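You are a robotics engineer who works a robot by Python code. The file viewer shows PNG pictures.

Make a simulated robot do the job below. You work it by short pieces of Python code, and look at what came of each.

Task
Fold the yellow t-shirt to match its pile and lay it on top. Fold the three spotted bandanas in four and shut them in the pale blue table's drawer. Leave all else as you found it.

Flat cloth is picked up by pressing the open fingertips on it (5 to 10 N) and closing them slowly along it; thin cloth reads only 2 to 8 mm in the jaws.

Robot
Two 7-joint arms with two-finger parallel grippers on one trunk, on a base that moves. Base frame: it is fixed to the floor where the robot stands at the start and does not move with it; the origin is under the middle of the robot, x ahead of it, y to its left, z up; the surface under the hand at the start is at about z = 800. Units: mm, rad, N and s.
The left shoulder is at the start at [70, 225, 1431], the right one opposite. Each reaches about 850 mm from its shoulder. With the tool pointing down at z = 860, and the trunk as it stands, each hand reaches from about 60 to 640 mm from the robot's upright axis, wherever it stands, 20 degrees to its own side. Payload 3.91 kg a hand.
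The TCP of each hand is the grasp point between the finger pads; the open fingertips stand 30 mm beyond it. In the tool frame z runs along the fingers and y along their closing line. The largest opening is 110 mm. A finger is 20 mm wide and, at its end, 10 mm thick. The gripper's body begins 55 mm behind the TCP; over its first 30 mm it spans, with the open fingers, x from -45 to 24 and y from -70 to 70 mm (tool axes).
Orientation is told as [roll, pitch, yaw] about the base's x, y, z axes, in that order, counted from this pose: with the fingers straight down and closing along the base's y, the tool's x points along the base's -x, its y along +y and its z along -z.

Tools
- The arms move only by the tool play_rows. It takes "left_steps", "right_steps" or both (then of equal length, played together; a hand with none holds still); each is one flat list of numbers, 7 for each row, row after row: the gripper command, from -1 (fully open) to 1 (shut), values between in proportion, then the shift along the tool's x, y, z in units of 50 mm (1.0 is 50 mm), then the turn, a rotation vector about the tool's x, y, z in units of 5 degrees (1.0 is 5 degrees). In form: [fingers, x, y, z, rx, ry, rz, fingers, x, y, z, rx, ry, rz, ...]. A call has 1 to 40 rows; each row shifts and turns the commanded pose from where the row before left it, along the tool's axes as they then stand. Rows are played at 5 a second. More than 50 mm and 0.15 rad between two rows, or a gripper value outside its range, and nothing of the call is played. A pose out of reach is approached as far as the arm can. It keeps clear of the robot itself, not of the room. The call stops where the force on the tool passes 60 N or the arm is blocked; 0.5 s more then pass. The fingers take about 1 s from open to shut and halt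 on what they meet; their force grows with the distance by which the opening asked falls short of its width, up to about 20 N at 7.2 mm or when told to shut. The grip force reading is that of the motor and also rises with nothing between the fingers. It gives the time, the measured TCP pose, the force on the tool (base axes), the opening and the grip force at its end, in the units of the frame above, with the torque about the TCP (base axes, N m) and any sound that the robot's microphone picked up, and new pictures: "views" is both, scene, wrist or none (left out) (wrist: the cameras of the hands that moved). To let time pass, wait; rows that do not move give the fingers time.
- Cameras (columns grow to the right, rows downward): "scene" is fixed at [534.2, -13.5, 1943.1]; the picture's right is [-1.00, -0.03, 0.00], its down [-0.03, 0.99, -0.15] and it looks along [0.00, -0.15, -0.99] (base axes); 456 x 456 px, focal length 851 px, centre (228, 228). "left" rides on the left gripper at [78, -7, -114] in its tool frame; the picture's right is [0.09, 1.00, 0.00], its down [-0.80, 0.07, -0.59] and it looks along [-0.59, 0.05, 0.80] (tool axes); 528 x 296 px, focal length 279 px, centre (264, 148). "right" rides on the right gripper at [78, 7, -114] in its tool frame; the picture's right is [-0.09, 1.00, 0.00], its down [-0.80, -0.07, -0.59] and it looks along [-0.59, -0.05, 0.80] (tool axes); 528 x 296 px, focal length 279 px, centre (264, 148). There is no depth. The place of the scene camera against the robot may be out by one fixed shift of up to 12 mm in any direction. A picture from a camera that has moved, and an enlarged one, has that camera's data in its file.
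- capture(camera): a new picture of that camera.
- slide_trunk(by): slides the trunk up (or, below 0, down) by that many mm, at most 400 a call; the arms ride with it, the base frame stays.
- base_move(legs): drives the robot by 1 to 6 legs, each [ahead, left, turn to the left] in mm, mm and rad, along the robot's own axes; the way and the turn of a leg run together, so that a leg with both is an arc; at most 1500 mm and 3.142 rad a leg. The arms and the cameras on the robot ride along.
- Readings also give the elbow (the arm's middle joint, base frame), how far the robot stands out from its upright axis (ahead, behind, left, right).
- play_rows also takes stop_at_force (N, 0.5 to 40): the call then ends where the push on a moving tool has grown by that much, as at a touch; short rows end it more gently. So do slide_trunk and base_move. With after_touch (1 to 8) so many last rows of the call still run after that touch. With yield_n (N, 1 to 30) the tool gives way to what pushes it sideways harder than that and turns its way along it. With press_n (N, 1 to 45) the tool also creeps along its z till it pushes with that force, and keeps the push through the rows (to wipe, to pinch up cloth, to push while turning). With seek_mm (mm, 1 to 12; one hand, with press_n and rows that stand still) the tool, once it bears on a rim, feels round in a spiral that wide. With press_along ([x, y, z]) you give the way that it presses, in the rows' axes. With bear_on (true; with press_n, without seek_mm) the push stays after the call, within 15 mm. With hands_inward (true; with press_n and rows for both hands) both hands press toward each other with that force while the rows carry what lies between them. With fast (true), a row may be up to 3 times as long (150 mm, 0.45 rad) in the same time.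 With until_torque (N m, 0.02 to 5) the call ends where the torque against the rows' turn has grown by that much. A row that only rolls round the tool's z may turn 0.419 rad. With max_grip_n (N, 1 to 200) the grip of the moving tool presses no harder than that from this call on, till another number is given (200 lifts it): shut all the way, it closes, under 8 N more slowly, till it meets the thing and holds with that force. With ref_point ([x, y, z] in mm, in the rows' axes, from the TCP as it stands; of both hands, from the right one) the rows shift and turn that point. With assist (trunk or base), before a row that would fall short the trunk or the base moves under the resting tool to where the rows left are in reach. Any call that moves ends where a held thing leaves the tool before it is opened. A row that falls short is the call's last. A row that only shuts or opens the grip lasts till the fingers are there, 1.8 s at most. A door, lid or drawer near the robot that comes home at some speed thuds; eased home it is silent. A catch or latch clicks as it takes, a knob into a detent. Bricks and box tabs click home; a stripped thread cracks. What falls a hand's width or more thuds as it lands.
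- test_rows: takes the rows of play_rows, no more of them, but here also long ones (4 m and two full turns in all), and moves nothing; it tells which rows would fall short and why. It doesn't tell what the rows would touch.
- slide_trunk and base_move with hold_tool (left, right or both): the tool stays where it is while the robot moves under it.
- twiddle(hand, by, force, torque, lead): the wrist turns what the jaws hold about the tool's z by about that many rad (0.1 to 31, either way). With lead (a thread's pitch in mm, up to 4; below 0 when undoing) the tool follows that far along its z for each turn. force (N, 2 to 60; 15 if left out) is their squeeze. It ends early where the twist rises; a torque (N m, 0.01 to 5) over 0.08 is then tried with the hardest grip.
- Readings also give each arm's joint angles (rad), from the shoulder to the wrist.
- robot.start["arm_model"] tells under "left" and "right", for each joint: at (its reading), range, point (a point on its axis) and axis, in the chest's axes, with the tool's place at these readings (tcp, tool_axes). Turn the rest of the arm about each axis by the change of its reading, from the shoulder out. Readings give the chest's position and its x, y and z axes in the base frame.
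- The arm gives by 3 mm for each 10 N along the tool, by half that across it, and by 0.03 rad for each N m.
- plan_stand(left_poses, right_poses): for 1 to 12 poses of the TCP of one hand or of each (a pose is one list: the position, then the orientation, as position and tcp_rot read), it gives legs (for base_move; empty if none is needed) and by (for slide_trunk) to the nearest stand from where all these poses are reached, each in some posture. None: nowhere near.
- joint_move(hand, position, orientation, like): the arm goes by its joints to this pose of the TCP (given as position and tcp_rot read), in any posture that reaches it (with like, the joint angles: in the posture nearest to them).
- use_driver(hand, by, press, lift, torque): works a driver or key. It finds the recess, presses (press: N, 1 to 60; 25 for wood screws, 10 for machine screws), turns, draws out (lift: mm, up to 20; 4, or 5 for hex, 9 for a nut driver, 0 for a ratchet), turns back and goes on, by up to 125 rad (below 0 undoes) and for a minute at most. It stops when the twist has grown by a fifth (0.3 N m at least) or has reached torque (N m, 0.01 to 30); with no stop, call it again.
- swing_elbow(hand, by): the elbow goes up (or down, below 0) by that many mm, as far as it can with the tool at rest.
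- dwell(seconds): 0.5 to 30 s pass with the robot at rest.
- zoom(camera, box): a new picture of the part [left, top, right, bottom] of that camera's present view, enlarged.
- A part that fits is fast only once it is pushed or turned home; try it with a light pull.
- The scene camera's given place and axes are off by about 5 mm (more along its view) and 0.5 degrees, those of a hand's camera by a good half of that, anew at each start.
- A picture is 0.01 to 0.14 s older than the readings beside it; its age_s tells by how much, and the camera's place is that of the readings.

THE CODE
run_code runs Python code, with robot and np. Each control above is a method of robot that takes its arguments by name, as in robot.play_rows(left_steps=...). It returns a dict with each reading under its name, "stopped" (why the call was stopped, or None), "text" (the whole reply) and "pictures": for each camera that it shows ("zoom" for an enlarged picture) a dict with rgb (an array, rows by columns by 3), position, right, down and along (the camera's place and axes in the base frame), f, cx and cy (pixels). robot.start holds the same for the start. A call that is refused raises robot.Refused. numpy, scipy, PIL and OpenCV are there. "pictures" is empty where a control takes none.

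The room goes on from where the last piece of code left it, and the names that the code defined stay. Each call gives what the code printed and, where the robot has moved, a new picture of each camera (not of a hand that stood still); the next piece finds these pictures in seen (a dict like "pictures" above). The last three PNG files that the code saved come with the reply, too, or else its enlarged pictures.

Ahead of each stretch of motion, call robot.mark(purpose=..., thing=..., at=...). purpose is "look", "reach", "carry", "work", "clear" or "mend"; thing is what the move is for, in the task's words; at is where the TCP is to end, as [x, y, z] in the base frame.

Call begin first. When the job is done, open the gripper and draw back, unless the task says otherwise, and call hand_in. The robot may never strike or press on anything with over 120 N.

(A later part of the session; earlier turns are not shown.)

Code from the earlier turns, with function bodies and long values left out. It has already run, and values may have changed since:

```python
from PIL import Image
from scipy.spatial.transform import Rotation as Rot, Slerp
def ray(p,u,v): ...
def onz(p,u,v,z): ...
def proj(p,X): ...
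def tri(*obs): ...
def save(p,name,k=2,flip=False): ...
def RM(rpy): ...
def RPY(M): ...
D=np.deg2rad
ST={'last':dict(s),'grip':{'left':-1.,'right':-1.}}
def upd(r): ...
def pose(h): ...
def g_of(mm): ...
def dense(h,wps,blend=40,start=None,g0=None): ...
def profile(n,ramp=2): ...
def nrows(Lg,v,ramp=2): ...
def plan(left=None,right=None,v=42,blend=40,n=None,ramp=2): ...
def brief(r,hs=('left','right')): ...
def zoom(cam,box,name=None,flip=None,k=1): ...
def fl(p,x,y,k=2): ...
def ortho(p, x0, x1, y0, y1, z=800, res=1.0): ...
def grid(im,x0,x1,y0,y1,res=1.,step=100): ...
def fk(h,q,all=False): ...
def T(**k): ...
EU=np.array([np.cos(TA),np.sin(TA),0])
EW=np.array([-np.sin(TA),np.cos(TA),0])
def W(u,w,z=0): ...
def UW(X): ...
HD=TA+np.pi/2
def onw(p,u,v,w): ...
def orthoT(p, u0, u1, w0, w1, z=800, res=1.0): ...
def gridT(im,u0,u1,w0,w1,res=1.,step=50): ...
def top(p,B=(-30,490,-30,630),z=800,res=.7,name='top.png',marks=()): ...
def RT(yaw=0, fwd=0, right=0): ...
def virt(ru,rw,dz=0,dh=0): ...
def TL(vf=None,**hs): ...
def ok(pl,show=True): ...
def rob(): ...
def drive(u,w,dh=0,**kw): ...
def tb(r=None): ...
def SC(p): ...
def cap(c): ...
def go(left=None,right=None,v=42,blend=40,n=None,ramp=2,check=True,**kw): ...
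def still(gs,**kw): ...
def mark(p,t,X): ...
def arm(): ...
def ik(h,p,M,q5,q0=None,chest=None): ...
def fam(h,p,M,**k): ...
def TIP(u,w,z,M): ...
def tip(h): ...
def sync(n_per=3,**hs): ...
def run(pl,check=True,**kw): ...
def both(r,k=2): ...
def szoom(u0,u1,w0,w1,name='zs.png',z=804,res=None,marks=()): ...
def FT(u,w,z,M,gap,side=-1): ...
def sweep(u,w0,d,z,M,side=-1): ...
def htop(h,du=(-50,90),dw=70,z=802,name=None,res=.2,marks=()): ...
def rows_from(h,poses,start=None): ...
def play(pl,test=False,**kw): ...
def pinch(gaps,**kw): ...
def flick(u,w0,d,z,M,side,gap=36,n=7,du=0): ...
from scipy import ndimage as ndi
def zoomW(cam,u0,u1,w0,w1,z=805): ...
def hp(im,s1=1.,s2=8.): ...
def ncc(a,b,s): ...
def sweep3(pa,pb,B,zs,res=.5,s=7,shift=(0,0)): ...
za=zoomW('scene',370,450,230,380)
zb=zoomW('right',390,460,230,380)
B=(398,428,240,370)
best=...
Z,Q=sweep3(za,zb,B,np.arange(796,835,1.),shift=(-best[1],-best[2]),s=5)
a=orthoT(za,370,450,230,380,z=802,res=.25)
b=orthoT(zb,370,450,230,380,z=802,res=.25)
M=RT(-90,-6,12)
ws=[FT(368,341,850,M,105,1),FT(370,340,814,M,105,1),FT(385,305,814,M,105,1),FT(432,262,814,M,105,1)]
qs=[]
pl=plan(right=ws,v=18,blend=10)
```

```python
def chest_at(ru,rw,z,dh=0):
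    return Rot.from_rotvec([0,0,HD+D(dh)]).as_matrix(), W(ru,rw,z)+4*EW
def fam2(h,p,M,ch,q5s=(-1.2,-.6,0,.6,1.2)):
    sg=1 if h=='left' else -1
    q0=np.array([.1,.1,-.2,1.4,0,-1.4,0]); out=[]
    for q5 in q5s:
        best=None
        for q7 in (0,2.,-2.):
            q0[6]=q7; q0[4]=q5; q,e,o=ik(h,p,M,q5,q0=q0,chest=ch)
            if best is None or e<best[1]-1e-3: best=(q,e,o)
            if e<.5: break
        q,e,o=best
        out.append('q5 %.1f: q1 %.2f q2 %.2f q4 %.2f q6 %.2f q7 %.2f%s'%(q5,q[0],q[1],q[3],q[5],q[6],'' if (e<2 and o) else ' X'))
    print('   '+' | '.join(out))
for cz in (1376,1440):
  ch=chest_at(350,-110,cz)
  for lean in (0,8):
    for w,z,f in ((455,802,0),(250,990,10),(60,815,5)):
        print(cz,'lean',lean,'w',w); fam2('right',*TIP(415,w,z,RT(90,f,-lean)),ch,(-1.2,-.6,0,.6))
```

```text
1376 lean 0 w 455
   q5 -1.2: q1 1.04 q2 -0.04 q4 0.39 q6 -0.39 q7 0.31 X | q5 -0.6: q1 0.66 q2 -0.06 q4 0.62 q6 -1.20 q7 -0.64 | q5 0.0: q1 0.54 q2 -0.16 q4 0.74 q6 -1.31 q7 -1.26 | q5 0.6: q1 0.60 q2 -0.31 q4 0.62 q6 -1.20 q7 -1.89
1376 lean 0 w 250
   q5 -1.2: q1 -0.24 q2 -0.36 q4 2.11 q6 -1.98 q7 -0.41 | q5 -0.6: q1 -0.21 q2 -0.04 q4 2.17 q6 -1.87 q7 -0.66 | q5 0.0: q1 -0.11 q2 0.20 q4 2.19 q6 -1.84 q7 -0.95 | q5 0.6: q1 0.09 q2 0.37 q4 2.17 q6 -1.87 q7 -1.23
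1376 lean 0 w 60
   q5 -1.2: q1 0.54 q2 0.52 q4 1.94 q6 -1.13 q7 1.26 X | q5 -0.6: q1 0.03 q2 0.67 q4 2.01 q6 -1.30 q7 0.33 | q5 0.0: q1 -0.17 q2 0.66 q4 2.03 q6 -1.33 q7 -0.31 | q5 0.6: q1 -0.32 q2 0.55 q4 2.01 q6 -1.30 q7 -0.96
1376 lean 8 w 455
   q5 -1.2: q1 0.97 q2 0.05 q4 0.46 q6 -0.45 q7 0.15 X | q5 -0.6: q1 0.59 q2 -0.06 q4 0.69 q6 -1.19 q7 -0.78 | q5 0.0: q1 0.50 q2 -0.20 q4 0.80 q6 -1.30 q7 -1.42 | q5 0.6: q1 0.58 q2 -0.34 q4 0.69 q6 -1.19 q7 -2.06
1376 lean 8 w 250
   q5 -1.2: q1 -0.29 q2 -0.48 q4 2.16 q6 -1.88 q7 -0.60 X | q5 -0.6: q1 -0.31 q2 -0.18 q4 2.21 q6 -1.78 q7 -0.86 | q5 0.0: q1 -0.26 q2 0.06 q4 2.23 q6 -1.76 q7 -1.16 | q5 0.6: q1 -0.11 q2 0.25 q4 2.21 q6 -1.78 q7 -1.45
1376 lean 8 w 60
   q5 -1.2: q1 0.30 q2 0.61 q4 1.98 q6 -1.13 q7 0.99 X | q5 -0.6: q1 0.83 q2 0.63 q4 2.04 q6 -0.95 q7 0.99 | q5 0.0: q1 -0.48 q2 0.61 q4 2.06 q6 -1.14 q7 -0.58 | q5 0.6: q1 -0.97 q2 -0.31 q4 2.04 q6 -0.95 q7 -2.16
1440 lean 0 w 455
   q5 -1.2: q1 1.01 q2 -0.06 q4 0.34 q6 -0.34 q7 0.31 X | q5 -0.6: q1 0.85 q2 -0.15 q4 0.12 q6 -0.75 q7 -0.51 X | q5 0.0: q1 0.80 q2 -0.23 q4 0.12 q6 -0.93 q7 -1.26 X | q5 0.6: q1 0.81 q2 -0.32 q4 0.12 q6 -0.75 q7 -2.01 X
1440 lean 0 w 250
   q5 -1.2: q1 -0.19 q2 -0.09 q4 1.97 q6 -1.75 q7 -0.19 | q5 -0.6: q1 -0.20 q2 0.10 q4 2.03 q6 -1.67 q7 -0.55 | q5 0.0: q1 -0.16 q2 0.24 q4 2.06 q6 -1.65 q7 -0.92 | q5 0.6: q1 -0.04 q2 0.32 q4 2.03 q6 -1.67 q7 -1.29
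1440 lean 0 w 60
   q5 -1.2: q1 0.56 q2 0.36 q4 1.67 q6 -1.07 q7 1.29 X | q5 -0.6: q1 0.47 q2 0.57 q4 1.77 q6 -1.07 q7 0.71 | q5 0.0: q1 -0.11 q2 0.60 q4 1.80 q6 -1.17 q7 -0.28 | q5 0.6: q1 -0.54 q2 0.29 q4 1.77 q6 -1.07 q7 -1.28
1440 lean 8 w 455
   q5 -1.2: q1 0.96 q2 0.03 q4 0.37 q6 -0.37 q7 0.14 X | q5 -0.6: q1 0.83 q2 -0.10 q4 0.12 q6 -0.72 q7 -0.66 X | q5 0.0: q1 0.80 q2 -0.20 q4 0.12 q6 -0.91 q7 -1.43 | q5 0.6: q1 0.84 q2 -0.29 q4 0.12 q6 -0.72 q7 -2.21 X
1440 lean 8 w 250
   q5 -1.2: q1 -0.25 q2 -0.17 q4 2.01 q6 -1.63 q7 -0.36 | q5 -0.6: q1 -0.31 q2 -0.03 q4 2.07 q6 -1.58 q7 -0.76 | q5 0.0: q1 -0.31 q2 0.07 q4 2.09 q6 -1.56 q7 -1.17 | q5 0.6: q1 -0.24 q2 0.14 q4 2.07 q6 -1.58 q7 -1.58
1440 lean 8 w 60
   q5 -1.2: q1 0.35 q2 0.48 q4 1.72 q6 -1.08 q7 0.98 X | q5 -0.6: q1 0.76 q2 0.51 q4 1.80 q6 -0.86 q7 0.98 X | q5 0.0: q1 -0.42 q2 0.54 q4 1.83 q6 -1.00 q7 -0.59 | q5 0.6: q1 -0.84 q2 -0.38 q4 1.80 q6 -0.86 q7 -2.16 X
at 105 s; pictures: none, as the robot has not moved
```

```python
def swing_path(c0,a0,c1,a1,half,zl,zr,n,fl_=0,fr=0):
    out={'left':[],'right':[]}
    for t in profile(n,2):
        c=np.array(c0)*(1-t)+np.array(c1)*t; a=a0*(1-t)+a1*t; d=np.array([np.cos(D(a)),np.sin(D(a))])
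        for h,sg,z,f in (('left',-1,zl,fl_),('right',1,zr,fr)):
            q=c+sg*half*d; M=RT(a-90); M=M@Rot.from_rotvec([0,-D(f*t),0]).as_matrix()
            out[h].append(TIP(q[0],q[1],z,M)+(g_of(100),))
    return out
c0=(280.5,280.5); a0=-7.7
for c1 in ((375,295),(395,295)):
  for fr in (0,12):
    sp=swing_path(c0,a0,c1,90,135,806,803,18,0,fr)
    print(c1,fr,'lean',np.round(np.rad2deg(np.arcsin(sp['right'][-1][1][:,2]@EW)),1))
    st=swing_path(c0,a0,c0,a0,135,850,850,1); st2=swing_path(c0,a0,c0,a0,135,806,803,1)
    TL(None,**{h:[x[:2] for x in st[h]+st2[h]+sp[h]] for h in sp})
    ch=chest_at(365,-75,1376)
    fam2('right',*sp['right'][-1][:2],ch,(-1,-.5,0,.5)); fam2('left',*sp['left'][-1][:2],ch,(-1,-.5,0,.5))
```

```text
(375, 295) 0 lean 0.0
    every row is in reach
   q5 -1.0: q1 0.66 q2 -0.03 q4 0.75 q6 -1.07 q7 1.57 | q5 -0.5: q1 0.43 q2 -0.10 q4 0.94 q6 -1.35 q7 0.95 | q5 0.0: q1 0.36 q2 -0.17 q4 0.99 q6 -1.39 q7 0.46 | q5 0.5: q1 0.36 q2 -0.28 q4 0.94 q6 -1.35 q7 -0.04
   q5 -1.0: q1 -0.02 q2 0.22 q4 1.67 q6 -1.42 q7 1.89 | q5 -0.5: q1 -0.13 q2 0.24 q4 1.74 q6 -1.46 q7 1.40 | q5 0.0: q1 -0.17 q2 0.24 q4 1.76 q6 -1.47 q7 0.96 | q5 0.5: q1 -0.19 q2 0.20 q4 1.74 q6 -1.46 q7 0.52
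(375, 295) 12 lean 12.0
    every row is in reach
   q5 -1.0: q1 0.89 q2 0.14 q4 1.00 q6 -0.68 q7 2.18 X | q5 -0.5: q1 0.39 q2 0.07 q4 1.14 q6 -1.19 q7 1.19 | q5 0.0: q1 0.26 q2 -0.04 q4 1.18 q6 -1.25 q7 0.61 | q5 0.5: q1 0.20 q2 -0.20 q4 1.14 q6 -1.19 q7 0.03
   q5 -1.0: q1 -0.02 q2 0.22 q4 1.67 q6 -1.42 q7 1.89 | q5 -0.5: q1 -0.13 q2 0.24 q4 1.74 q6 -1.46 q7 1.40 | q5 0.0: q1 -0.17 q2 0.24 q4 1.76 q6 -1.47 q7 0.96 | q5 0.5: q1 -0.19 q2 0.20 q4 1.74 q6 -1.46 q7 0.52
(395, 295) 0 lean 0.0
    every row is in reach
   q5 -1.0: q1 0.61 q2 0.01 q4 0.82 q6 -1.12 q7 1.52 | q5 -0.5: q1 0.40 q2 -0.08 q4 0.99 q6 -1.36 q7 0.91 | q5 0.0: q1 0.33 q2 -0.15 q4 1.04 q6 -1.40 q7 0.42 | q5 0.5: q1 0.33 q2 -0.25 q4 0.99 q6 -1.36 q7 -0.07
   q5 -1.0: q1 0.02 q2 0.17 q4 1.62 q6 -1.43 q7 1.92 | q5 -0.5: q1 -0.09 q2 0.20 q4 1.69 q6 -1.47 q7 1.43 | q5 0.0: q1 -0.13 q2 0.20 q4 1.71 q6 -1.48 q7 1.00 | q5 0.5: q1 -0.15 q2 0.16 q4 1.69 q6 -1.47 q7 0.56
(395, 295) 12 lean 12.0
    every row is in reach
   q5 -1.0: q1 0.86 q2 0.20 q4 1.05 q6 -0.70 q7 2.13 X | q5 -0.5: q1 0.36 q2 0.10 q4 1.19 q6 -1.20 q7 1.14 | q5 0.0: q1 0.23 q2 -0.01 q4 1.23 q6 -1.25 q7 0.56 | q5 0.5: q1 0.18 q2 -0.18 q4 1.19 q6 -1.20 q7 -0.02
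   q5 -1.0: q1 0.02 q2 0.17 q4 1.62 q6 -1.43 q7 1.92 | q5 -0.5: q1 -0.09 q2 0.20 q4 1.69 q6 -1.47 q7 1.43 | q5 0.0: q1 -0.13 q2 0.20 q4 1.71 q6 -1.48 q7 1.00 | q5 0.5: q1 -0.15 q2 0.16 q4 1.69 q6 -1.47 q7 0.56
at 105 s; pictures: scene
```

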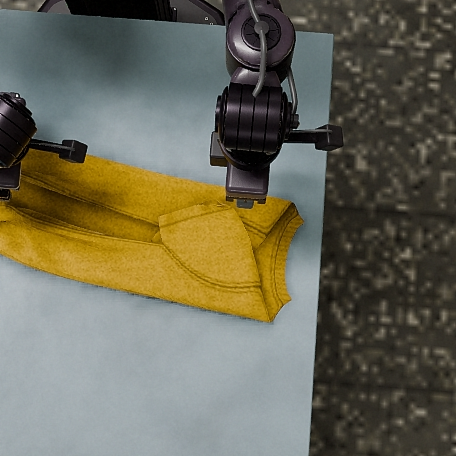

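```python
def swing_path(c0,a0,c1,a1,half,zl,zr,n,fr=12):
    out={'left':[],'right':[]}
    for t in profile(n,2):
        c=np.array(c0)*(1-t)+np.array(c1)*t; a=a0*(1-t)+a1*t; d=np.array([np.cos(D(a)),np.sin(D(a))])
        for h,sg,z,f in (('left',-1,zl,0),('right',1,zr,fr)):
            q=c+sg*half*d; M=RT(a-90)@Rot.from_rotvec([0,-D(f),0]).as_matrix()
            out[h].append(TIP(q[0],q[1],z,M)+(g_of(100),))
    return out
s1=swing_path(c0,a0,c0,a0,135,850,845,1); s2=swing_path(c0,a0,c0,a0,135,812,811,1)
mark('reach','yellow t-shirt',s2['right'][0][0])
p,M=pose('right')
r=go(left=s1['left']+s2['left'],right=[(p+[0,0,32],M)]+s1['right']+s2['right'],v=26,blend=20,views='wrist'); arm()
r=still({'left':[g_of(100)]*6,'right':[g_of(100)]*6},press_n=6,bear_on=True,views='wrist'); both(r); arm()
```

```text
t 107.9 stopped None robot u,w,dh [365.1 -75.4  -0. ] chest z 1375.5
  left uwz [146.3 298.4 842.1] lean fwd/right -0.1 -0.1 yaw -97.6 F [1.4, 0.0, 0.7] gap 100.3 gf 0.1
  right uwz [408.2 263.5 840.6] lean fwd/right -1.5 11.8 yaw -98.0 F [0.1, 0.4, 0.7] gap 100.1 gf 0.0
left q [-0.24, 0.02, 0.02, 1.74, -0.27, -1.49, -1.45] elbow(chest) [  15.   229.8 -295.4]
right q [0.02, 0.14, -0.74, 1.57, -0.27, -1.65, 2.7] elbow(chest) [  88.3 -253.8 -298.4]
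t 109.5 stopped None robot u,w,dh [365.  -75.4  -0. ] chest z 1375.6
  left uwz [146.5 298.4 836.6] lean fwd/right 0.1 -0.1 yaw -97.6 F [1.4, 0.0, 4.3] gap 100.3 gf 0.1
  right uwz [409.1 263.3 835.4] lean fwd/right -1.5 11.7 yaw -98.0 F [-2.4, -1.2, 5.1] gap 100.1 gf 0.2
left q [-0.24, 0.02, 0.02, 1.72, -0.26, -1.48, -1.45] elbow(chest) [  16.7  231.7 -295.4]
right q [0.02, 0.14, -0.74, 1.56, -0.26, -1.63, 2.7] elbow(chest) [  90.1 -254.9 -298.6]
at 109 s; pictures: scene, right, left, l.png, r.png
```

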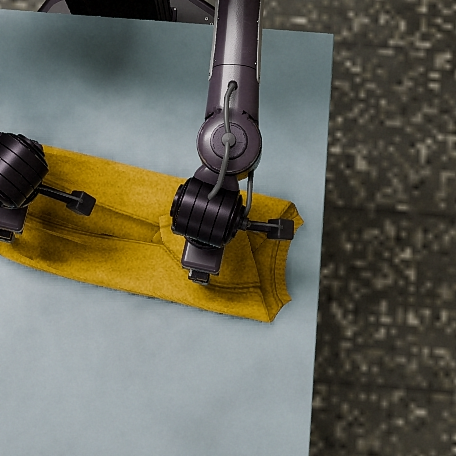

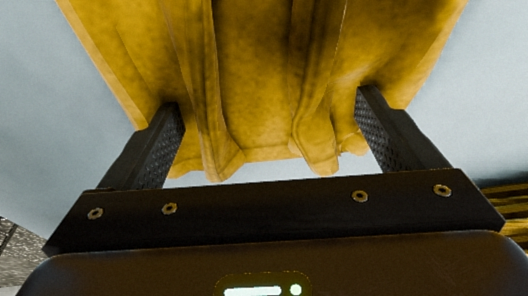

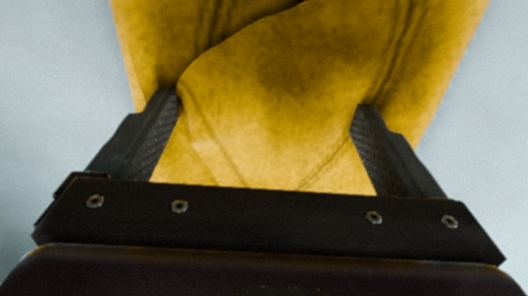

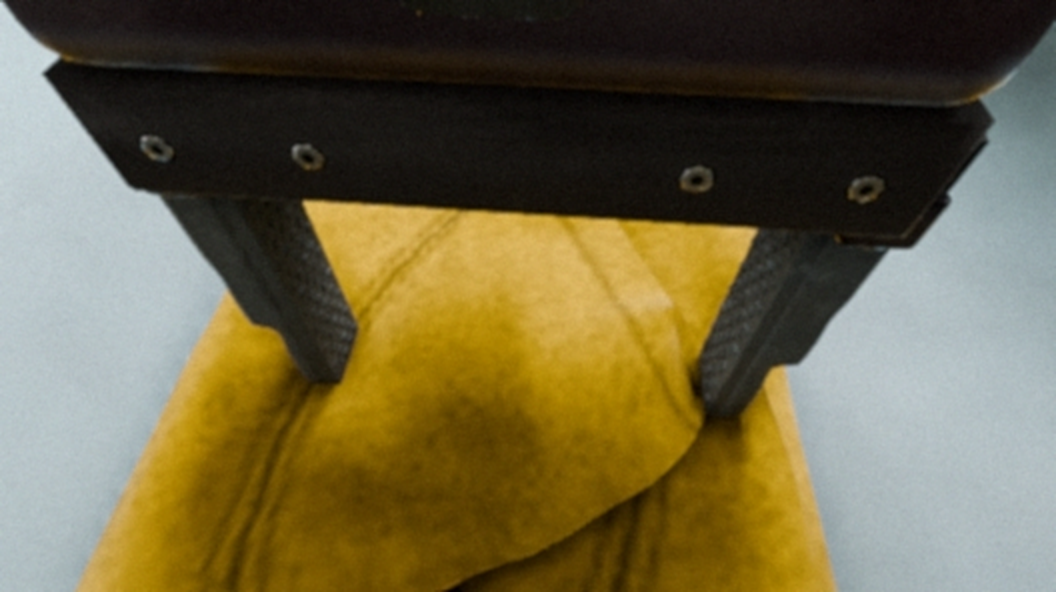

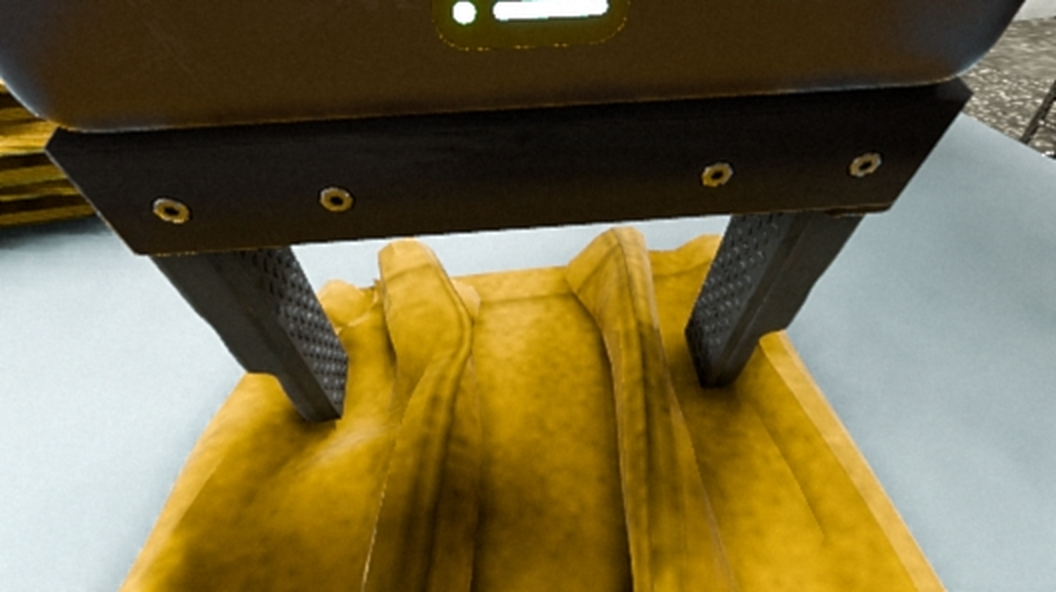

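```python
zl_,zr_=tip('left')[2],tip('right')[2]
sp=swing_path(c0,a0,(370,295),90,135,zl_,zr_,24)
mark('work','turn the yellow t-shirt, collar toward me',sp['right'][-1][0])
r=run(sp,press_n=6,views='wrist'); both(r); S=cap('scene'); top(S,B=(130,490,-30,560))
```

```text
t 114.8 stopped None robot u,w,dh [365.1 -75.4  -0. ] chest z 1375.5
  left uwz [369.3 159.7 836. ] lean fwd/right -0.3 -0.2 yaw -0.4 F [-1.4, 1.3, 6.9] gap 99.6 gf 0.1
  right uwz [371.4 424.5 835.6] lean fwd/right 11.8 0.1 yaw -0.1 F [-0.4, -0.7, 3.7] gap 100.1 gf 0.0
left q [-0.2, 0.12, -1.03, 1.7, 0.95, -1.44, 0.08] elbow(chest) [  17.4  244.5 -295.5]
right q [0.56, 0.12, -0.92, 1.08, -0.79, -1.08, 1.59] elbow(chest) [ 236.1 -244.  -247. ]
at 115 s; pictures: scene, right, left, l.png, r.png, top.png
```

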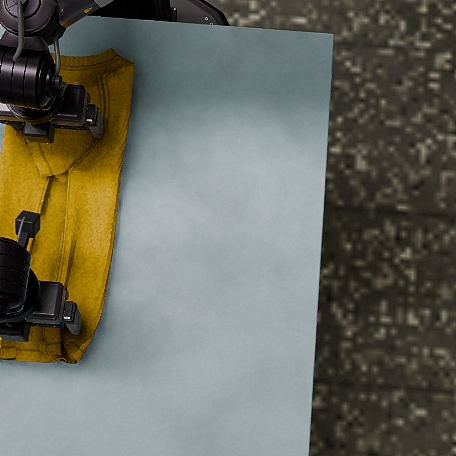

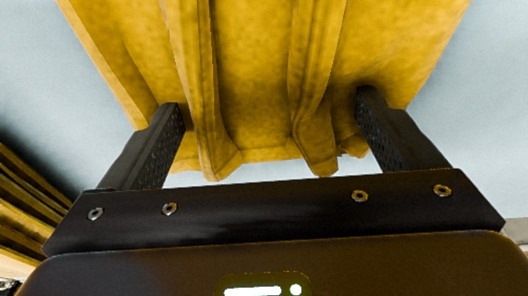

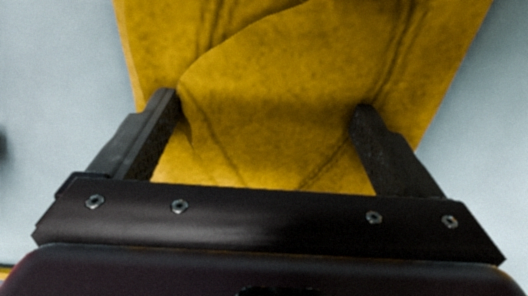

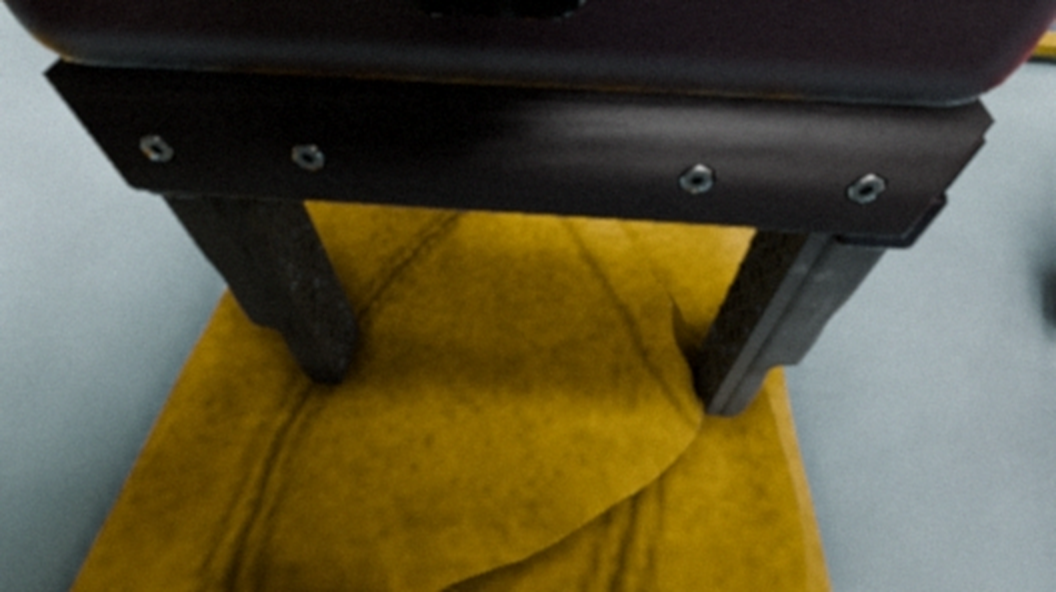

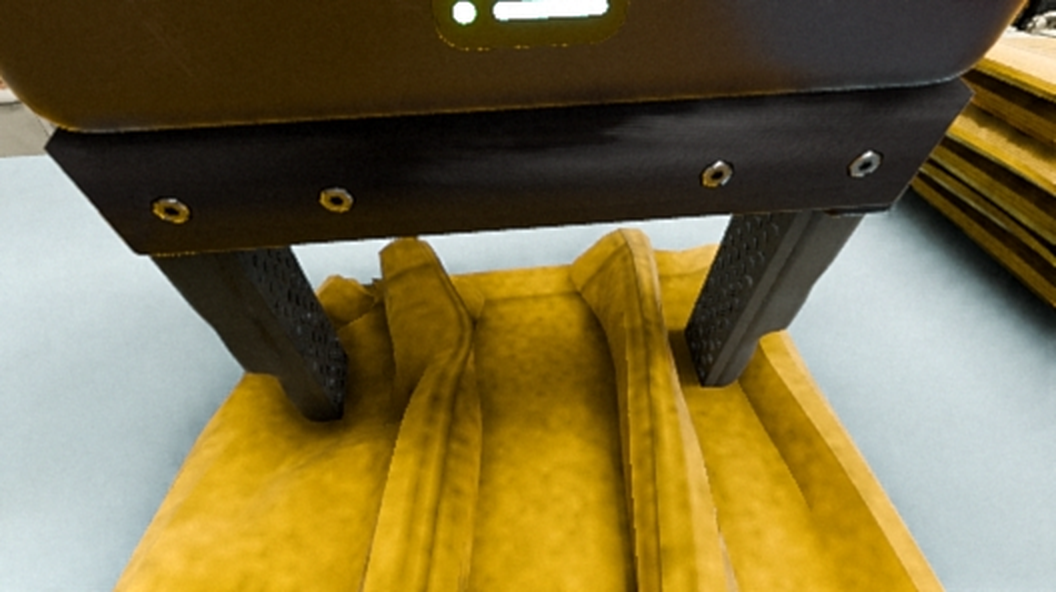

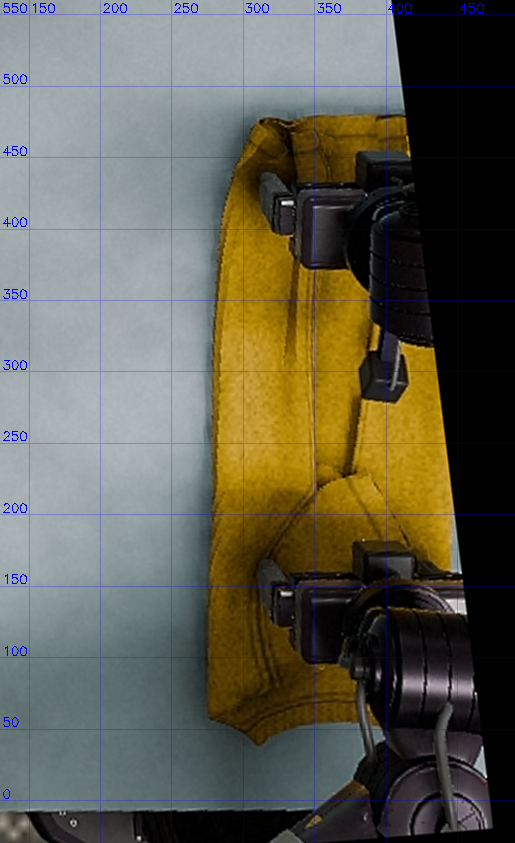

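```python
ST['off']={'left':2.,'right':2.}
for lean in (6,10,14):
    ML,MR=RT(-90,0,lean),RT(90,0,-lean)
    Lp=[TIP(369,160,850,RT(0)),TIP(300,300,870,RT(-50,0,lean)),TIP(322,445,850,ML),TIP(322,448,802,ML),TIP(318,380,920,RT(-90,5,lean)),TIP(312,265,975,RT(-90,8,lean)),TIP(305,170,900,RT(-90,4,lean)),TIP(300,95,815,RT(-90,-4,lean))]
    Rp=[TIP(371,430,850,RT(0,12)),TIP(440,440,870,RT(50,5,-lean/2)),TIP(440,445,850,MR),TIP(440,448,802,MR),TIP(436,380,920,RT(90,5,-lean)),TIP(430,265,975,RT(90,8,-lean)),TIP(423,170,900,RT(90,4,-lean)),TIP(418,95,815,RT(90,-4,-lean))]
    print(lean); TL(None,left=Lp,right=Rp)
```

```text
6
    every row is in reach
10
    left hand would fall short: row 3, 4, 5 (row 3: the arm would meet the robot's body; short by 101.0 mm and 0.471 rad; another posture of the arm reaches the last pose)
14
    left hand would fall short: row 2, 3, 4, 5 (row 2: the arm would meet the robot's body; short by 15.0 mm and 0.087 rad; another posture of the arm reaches the last pose)
at 115 s; pictures: scene
```

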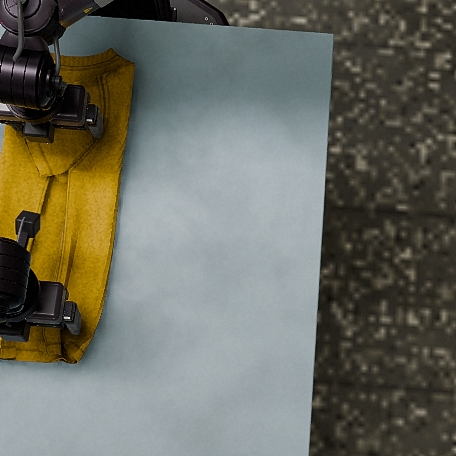

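```python
ML,MR=RT(-90,0,6),RT(90,0,-6); g=g_of(46)
pl=plan(left=[TIP(369,160,845,RT(0)),TIP(300,290,875,RT(-65,3,3))+(g_of(70),),TIP(320,440,865,ML)+(g,)],
        right=[TIP(371,430,845,RT(0,12)),TIP(445,435,875,RT(55,6,-3))+(g_of(70),),TIP(442,440,865,MR)+(g,)],v=34,blend=40)
mark('reach','hem of the yellow t-shirt',pl['right'][-1][0])
r=run(pl,views='wrist'); both(r)
top(r['pictures']['left'],B=(270,480,380,520),z=804,res=.25,name='l.png'); top(r['pictures']['right'],B=(270,480,380,520),z=804,res=.25,name='r.png')
S=cap('scene'); top(S,B=(130,490,-30,560))
```

```text
t 120.7 stopped None robot u,w,dh [365.1 -75.4  -0. ] chest z 1376.0
  left uwz [315.1 439.4 895.9] lean fwd/right 0.3 6.3 yaw -89.8 F [0.8, 1.8, 0.2] gap 47.5 gf 0.0
  right uwz [444.8 440.  894.4] lean fwd/right 0.1 -5.9 yaw 90.0 F [-0.6, 0.6, -1.1] gap 47.0 gf 0.0
left q [0.3, -0.15, -0.14, 1.26, -0.58, -1.55, -0.8] elbow(chest) [ 171.7  178.7 -276.3]
right q [0.81, 0.28, -0.96, 1.05, -1.36, -0.7, 0.43] elbow(chest) [ 284.9 -290.7 -192.6]
at 121 s; pictures: scene, right, left, l.png, r.png, top.png
```

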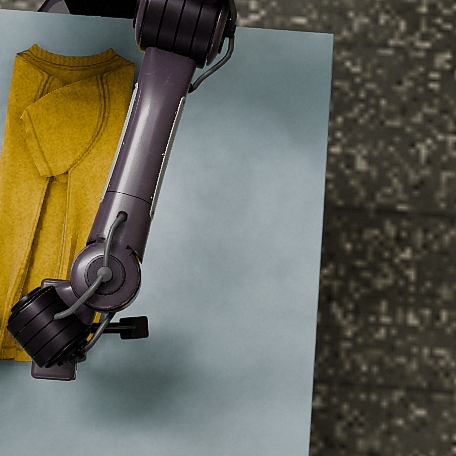

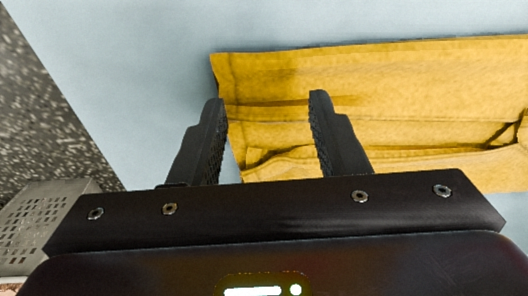

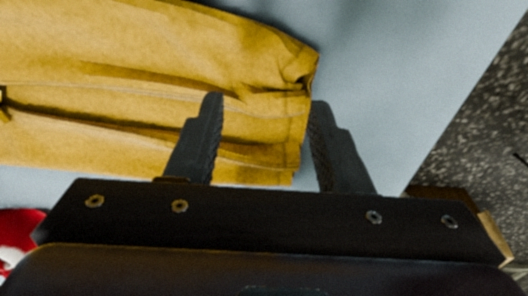

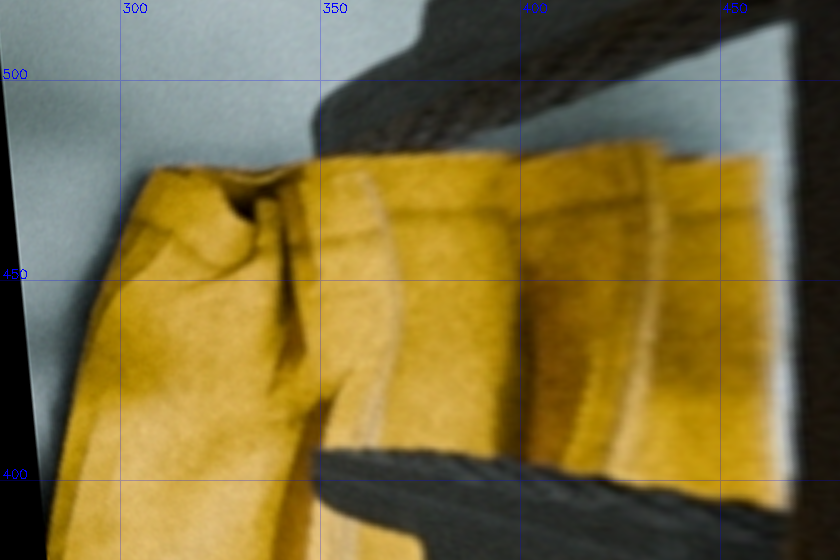

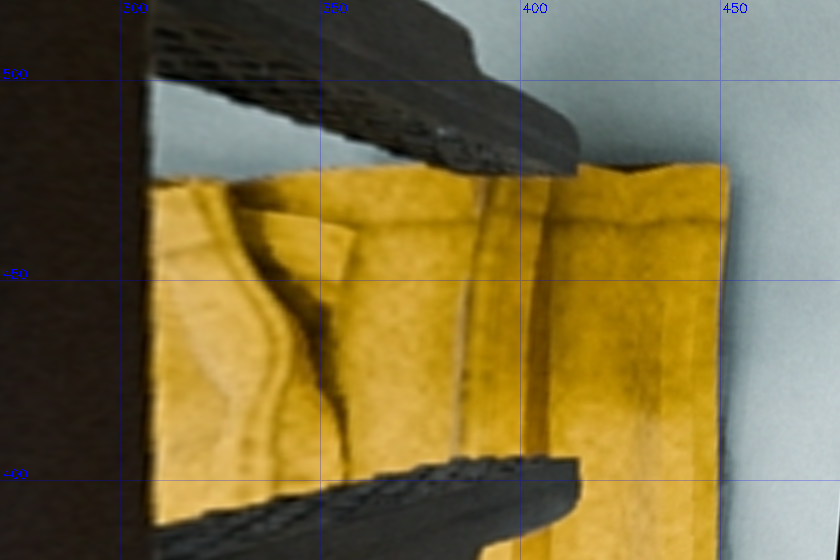

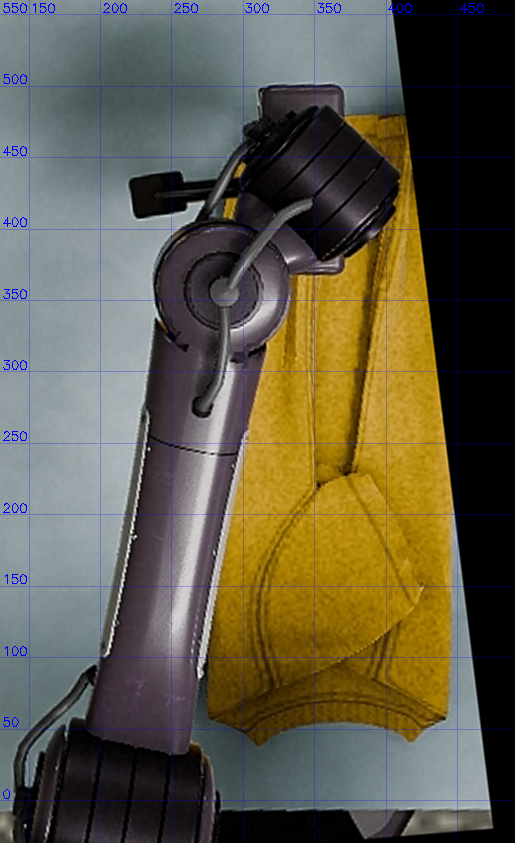

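```python
ML,MR=RT(-90,0,4),RT(90,0,-4)
mark('reach','hem of the yellow t-shirt',W(437,445,835))
r=go(left=[TIP(321,444,812,ML)],right=[TIP(435,445,811,MR)],v=20); arm()
if ST['last']['left_joint angles'][1]>-.13:
    r=pinch({'left':47,'right':47},n_wait=7,force=8)
    S=cap('scene'); top(S,B=(130,490,-30,560))
```

```text
t 123.3 stopped None robot u,w,dh [365.1 -75.4  -0. ] chest z 1376.0
  left uwz [319.6 443.2 841.7] lean fwd/right 0.0 4.1 yaw -89.8 F [0.8, 1.5, 1.3] gap 46.1 gf 0.0
  right uwz [437.  444.8 840.7] lean fwd/right 0.1 -4.2 yaw 90.0 F [-1.2, 0.9, 0.0] gap 45.8 gf 0.0
left q [0.37, -0.09, -0.28, 1.04, -0.5, -1.38, -0.78] elbow(chest) [ 191.9  193.6 -270.2]
right q [0.8, 0.18, -1.04, 0.84, -1.17, -0.68, 0.26] elbow(chest) [ 286.4 -262.7 -197.7]
t 129.3 stopped None robot u,w,dh [365.1 -75.4  -0. ] chest z 1376.2
  left uwz [320.6 444.2 834.8] lean fwd/right 0.1 4.2 yaw -89.9 F [0.7, 0.4, 9.3] gap 7.7 gf 12.3
  right uwz [435.7 445.4 834.4] lean fwd/right -0.0 -4.2 yaw 90.3 F [0.8, 0.9, 9.3] gap 7.2 gf 13.7
left q [0.39, -0.09, -0.3, 1.0, -0.48, -1.34, -0.78] elbow(chest) [ 198.9  193.8 -267.7]
right q [0.81, 0.16, -1.05, 0.78, -1.14, -0.66, 0.23] elbow(chest) [ 290.2 -256.8 -197.4]
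at 129 s; pictures: scene, right, left, l.png, r.png, top.png
```

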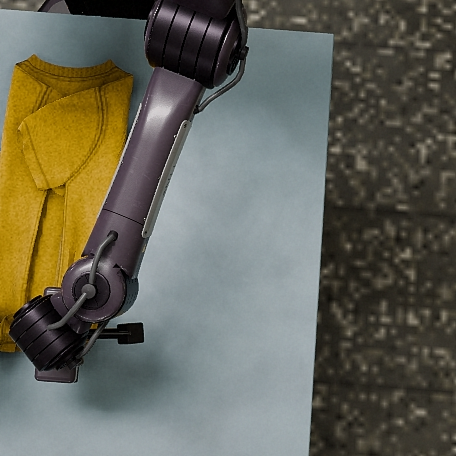

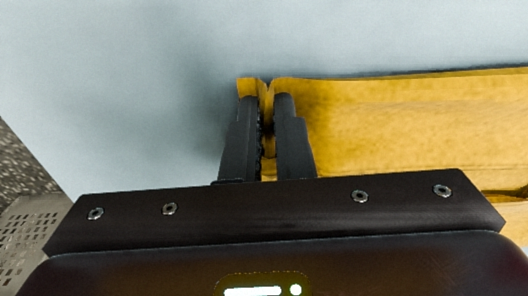

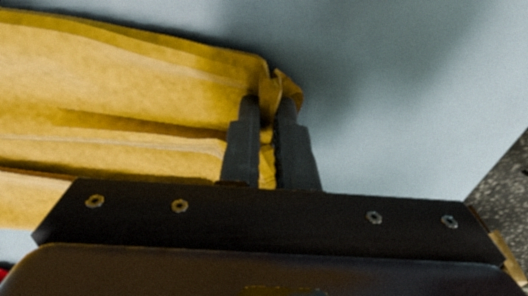

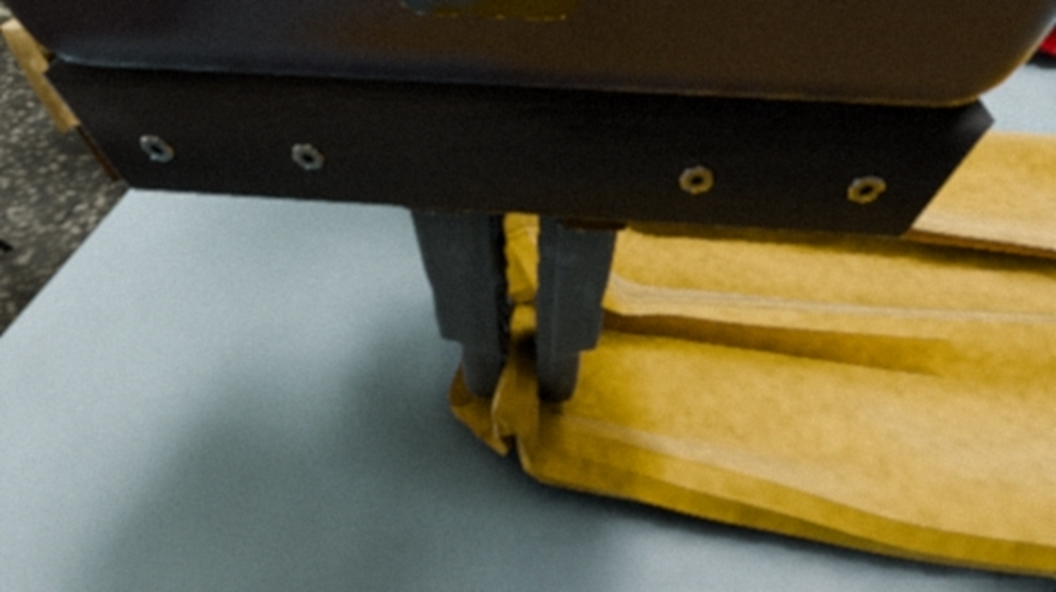

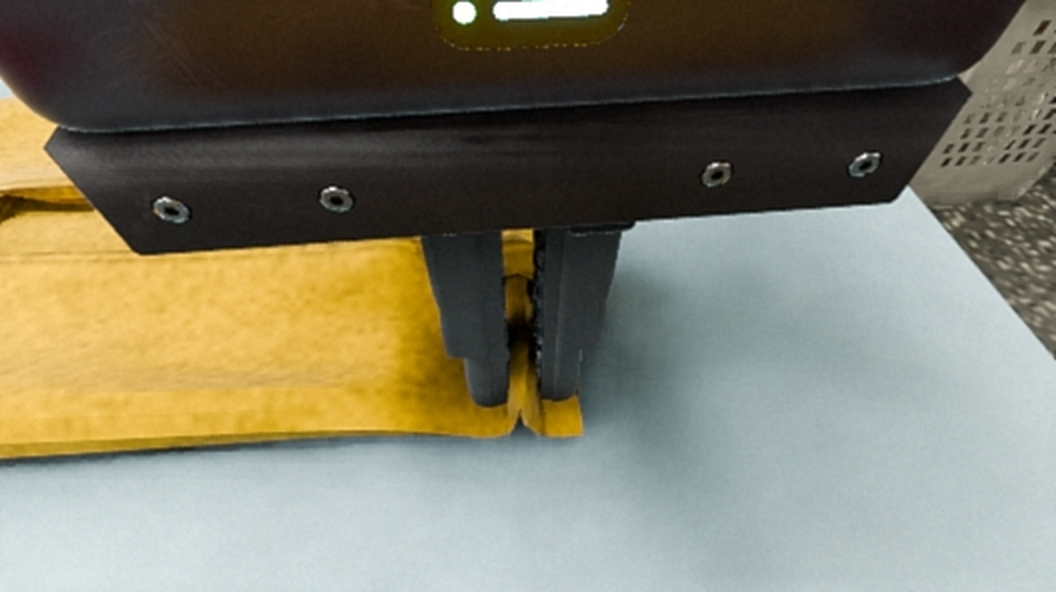

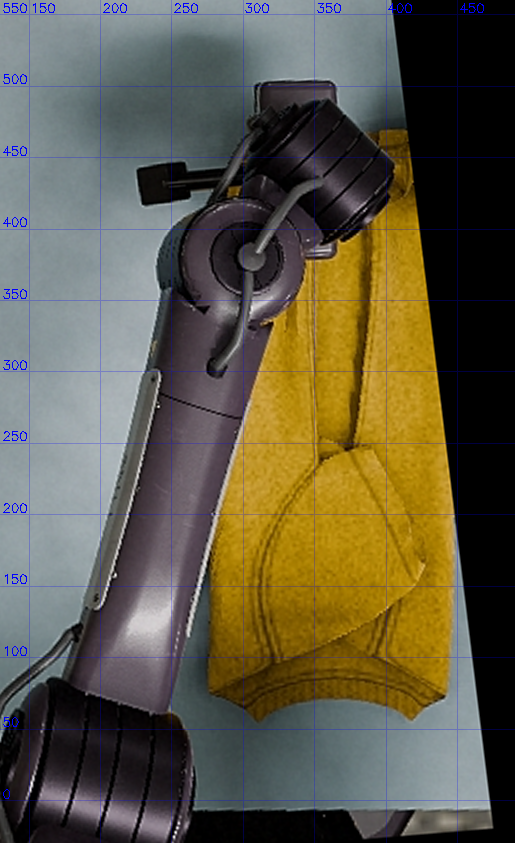

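```python
path=[(432,848,2),(397,908,5),(342,946,8),(284,957,8),(235,918,5),(185,872,1),(130,828,-4)]
Lw=[TIP(321-10*(444-w)/314,w,z,RT(-90,f,4)) for w,z,f in path]
Rw=[TIP(435.5-10*(444-w)/314,w,z,RT(90,f,-4)) for w,z,f in path]
mark('work','fold the yellow t-shirt in half',Rw[-1][0])
r=run(sync(3,left=Lw,right=Rw),views='wrist'); both(r)
S=cap('scene'); top(S,B=(130,490,-30,400))
```

```text
t 134.4 stopped None robot u,w,dh [365.1 -75.4  -0. ] chest z 1375.7
  left uwz [307.8 131.6 858.2] lean fwd/right -4.1 3.9 yaw -89.7 F [2.8, 2.1, 0.6] gap 7.2 gf 12.2
  right uwz [426.8 130.9 858.5] lean fwd/right -3.9 -3.9 yaw 89.7 F [-2.5, 2.4, 0.6] gap 7.0 gf 13.7
left q [-0.47, 0.24, -0.5, 1.98, -0.63, -1.46, -0.38] elbow(chest) [ -48.1  287.9 -269.8]
right q [0.91, 0.52, -1.9, 1.94, -1.06, -0.68, 1.29] elbow(chest) [ 277.5 -357.8 -169.1]
at 134 s; pictures: scene, right, left, l.png, r.png, top.png
```

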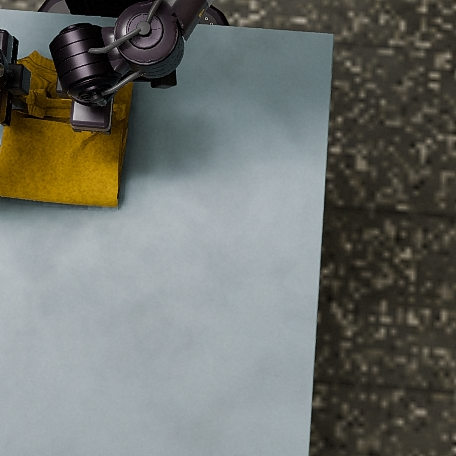

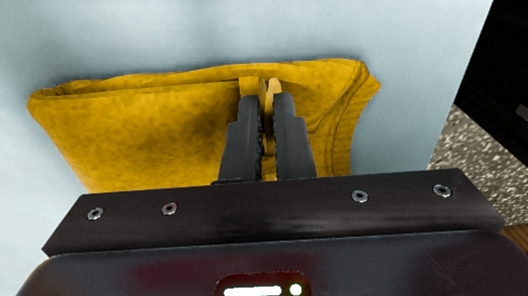

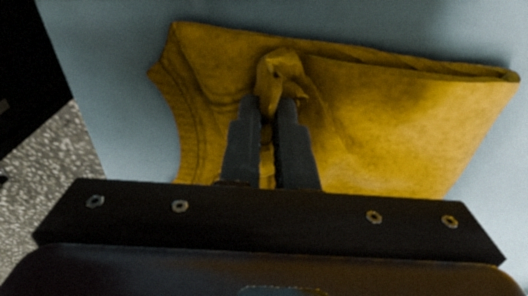

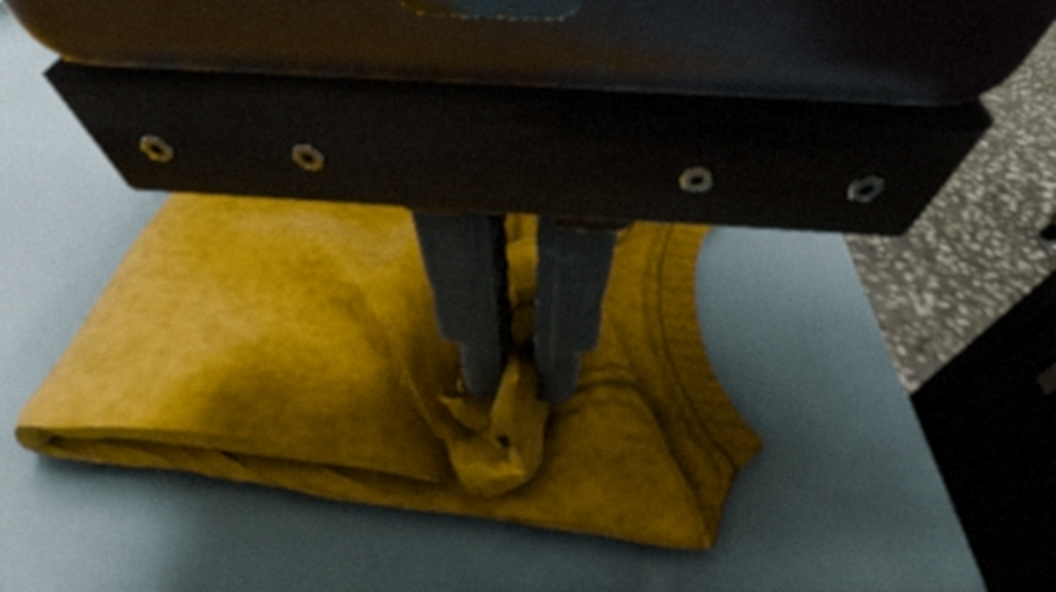

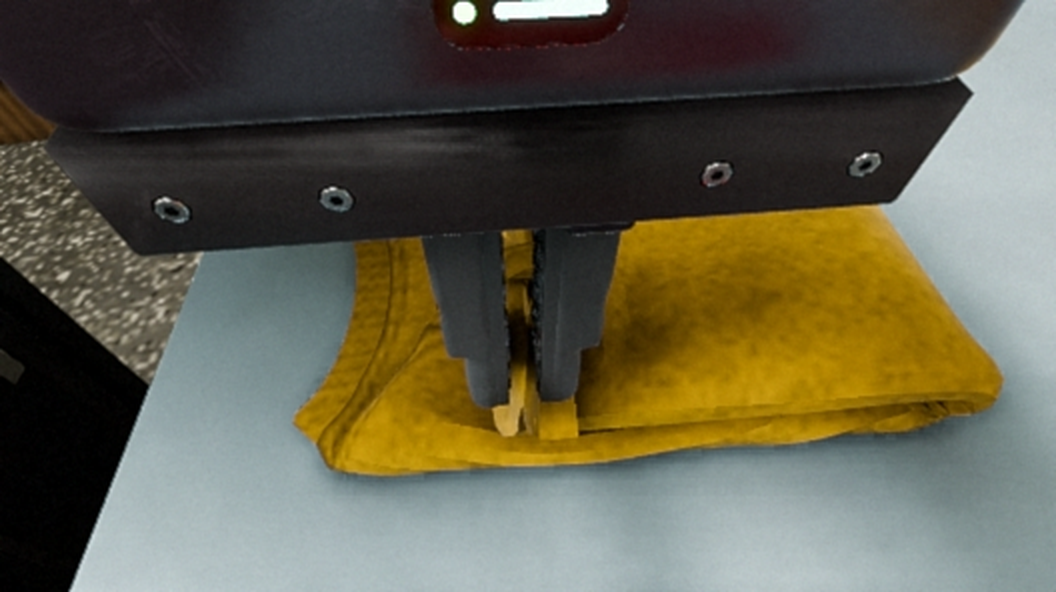

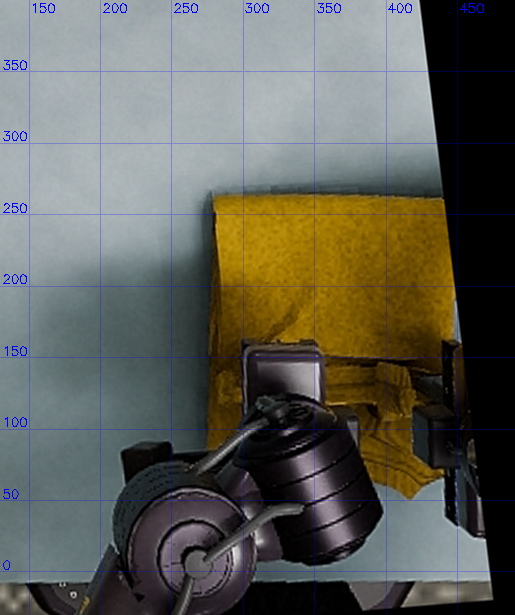

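```python
ML,MR=RT(-90,-6,4),RT(90,-6,-4)
mark('work','smooth the hem of the yellow t-shirt',W(427,60,855))
pl={'left':flick(310,138,52,825,ML,1,gap=44),'right':flick(425,138,52,825,MR,1,gap=44)}
r=run(pl,views='wrist'); both(r)
S=cap('scene'); top(S,B=(130,490,-30,400))
```

```text
t 137.6 stopped None robot u,w,dh [365.1 -75.4  -0. ] chest z 1375.7
  left uwz [307.6  62.9 856.1] lean fwd/right -6.0 4.2 yaw -89.5 F [1.7, 0.1, 0.7] gap 43.7 gf 0.0
  right uwz [427.4  62.4 857. ] lean fwd/right -6.1 -3.8 yaw 89.5 F [-0.8, 0.7, -0.9] gap 43.9 gf 0.0
left q [-0.52, 0.43, -0.67, 2.05, -0.54, -1.38, -0.25] elbow(chest) [ -56.5  338.4 -248.8]
right q [0.82, 0.51, -1.95, 2.01, -1.04, -0.79, 1.36] elbow(chest) [ 259.9 -355.9 -190.3]
at 138 s; pictures: scene, right, left, l.png, r.png, top.png
```

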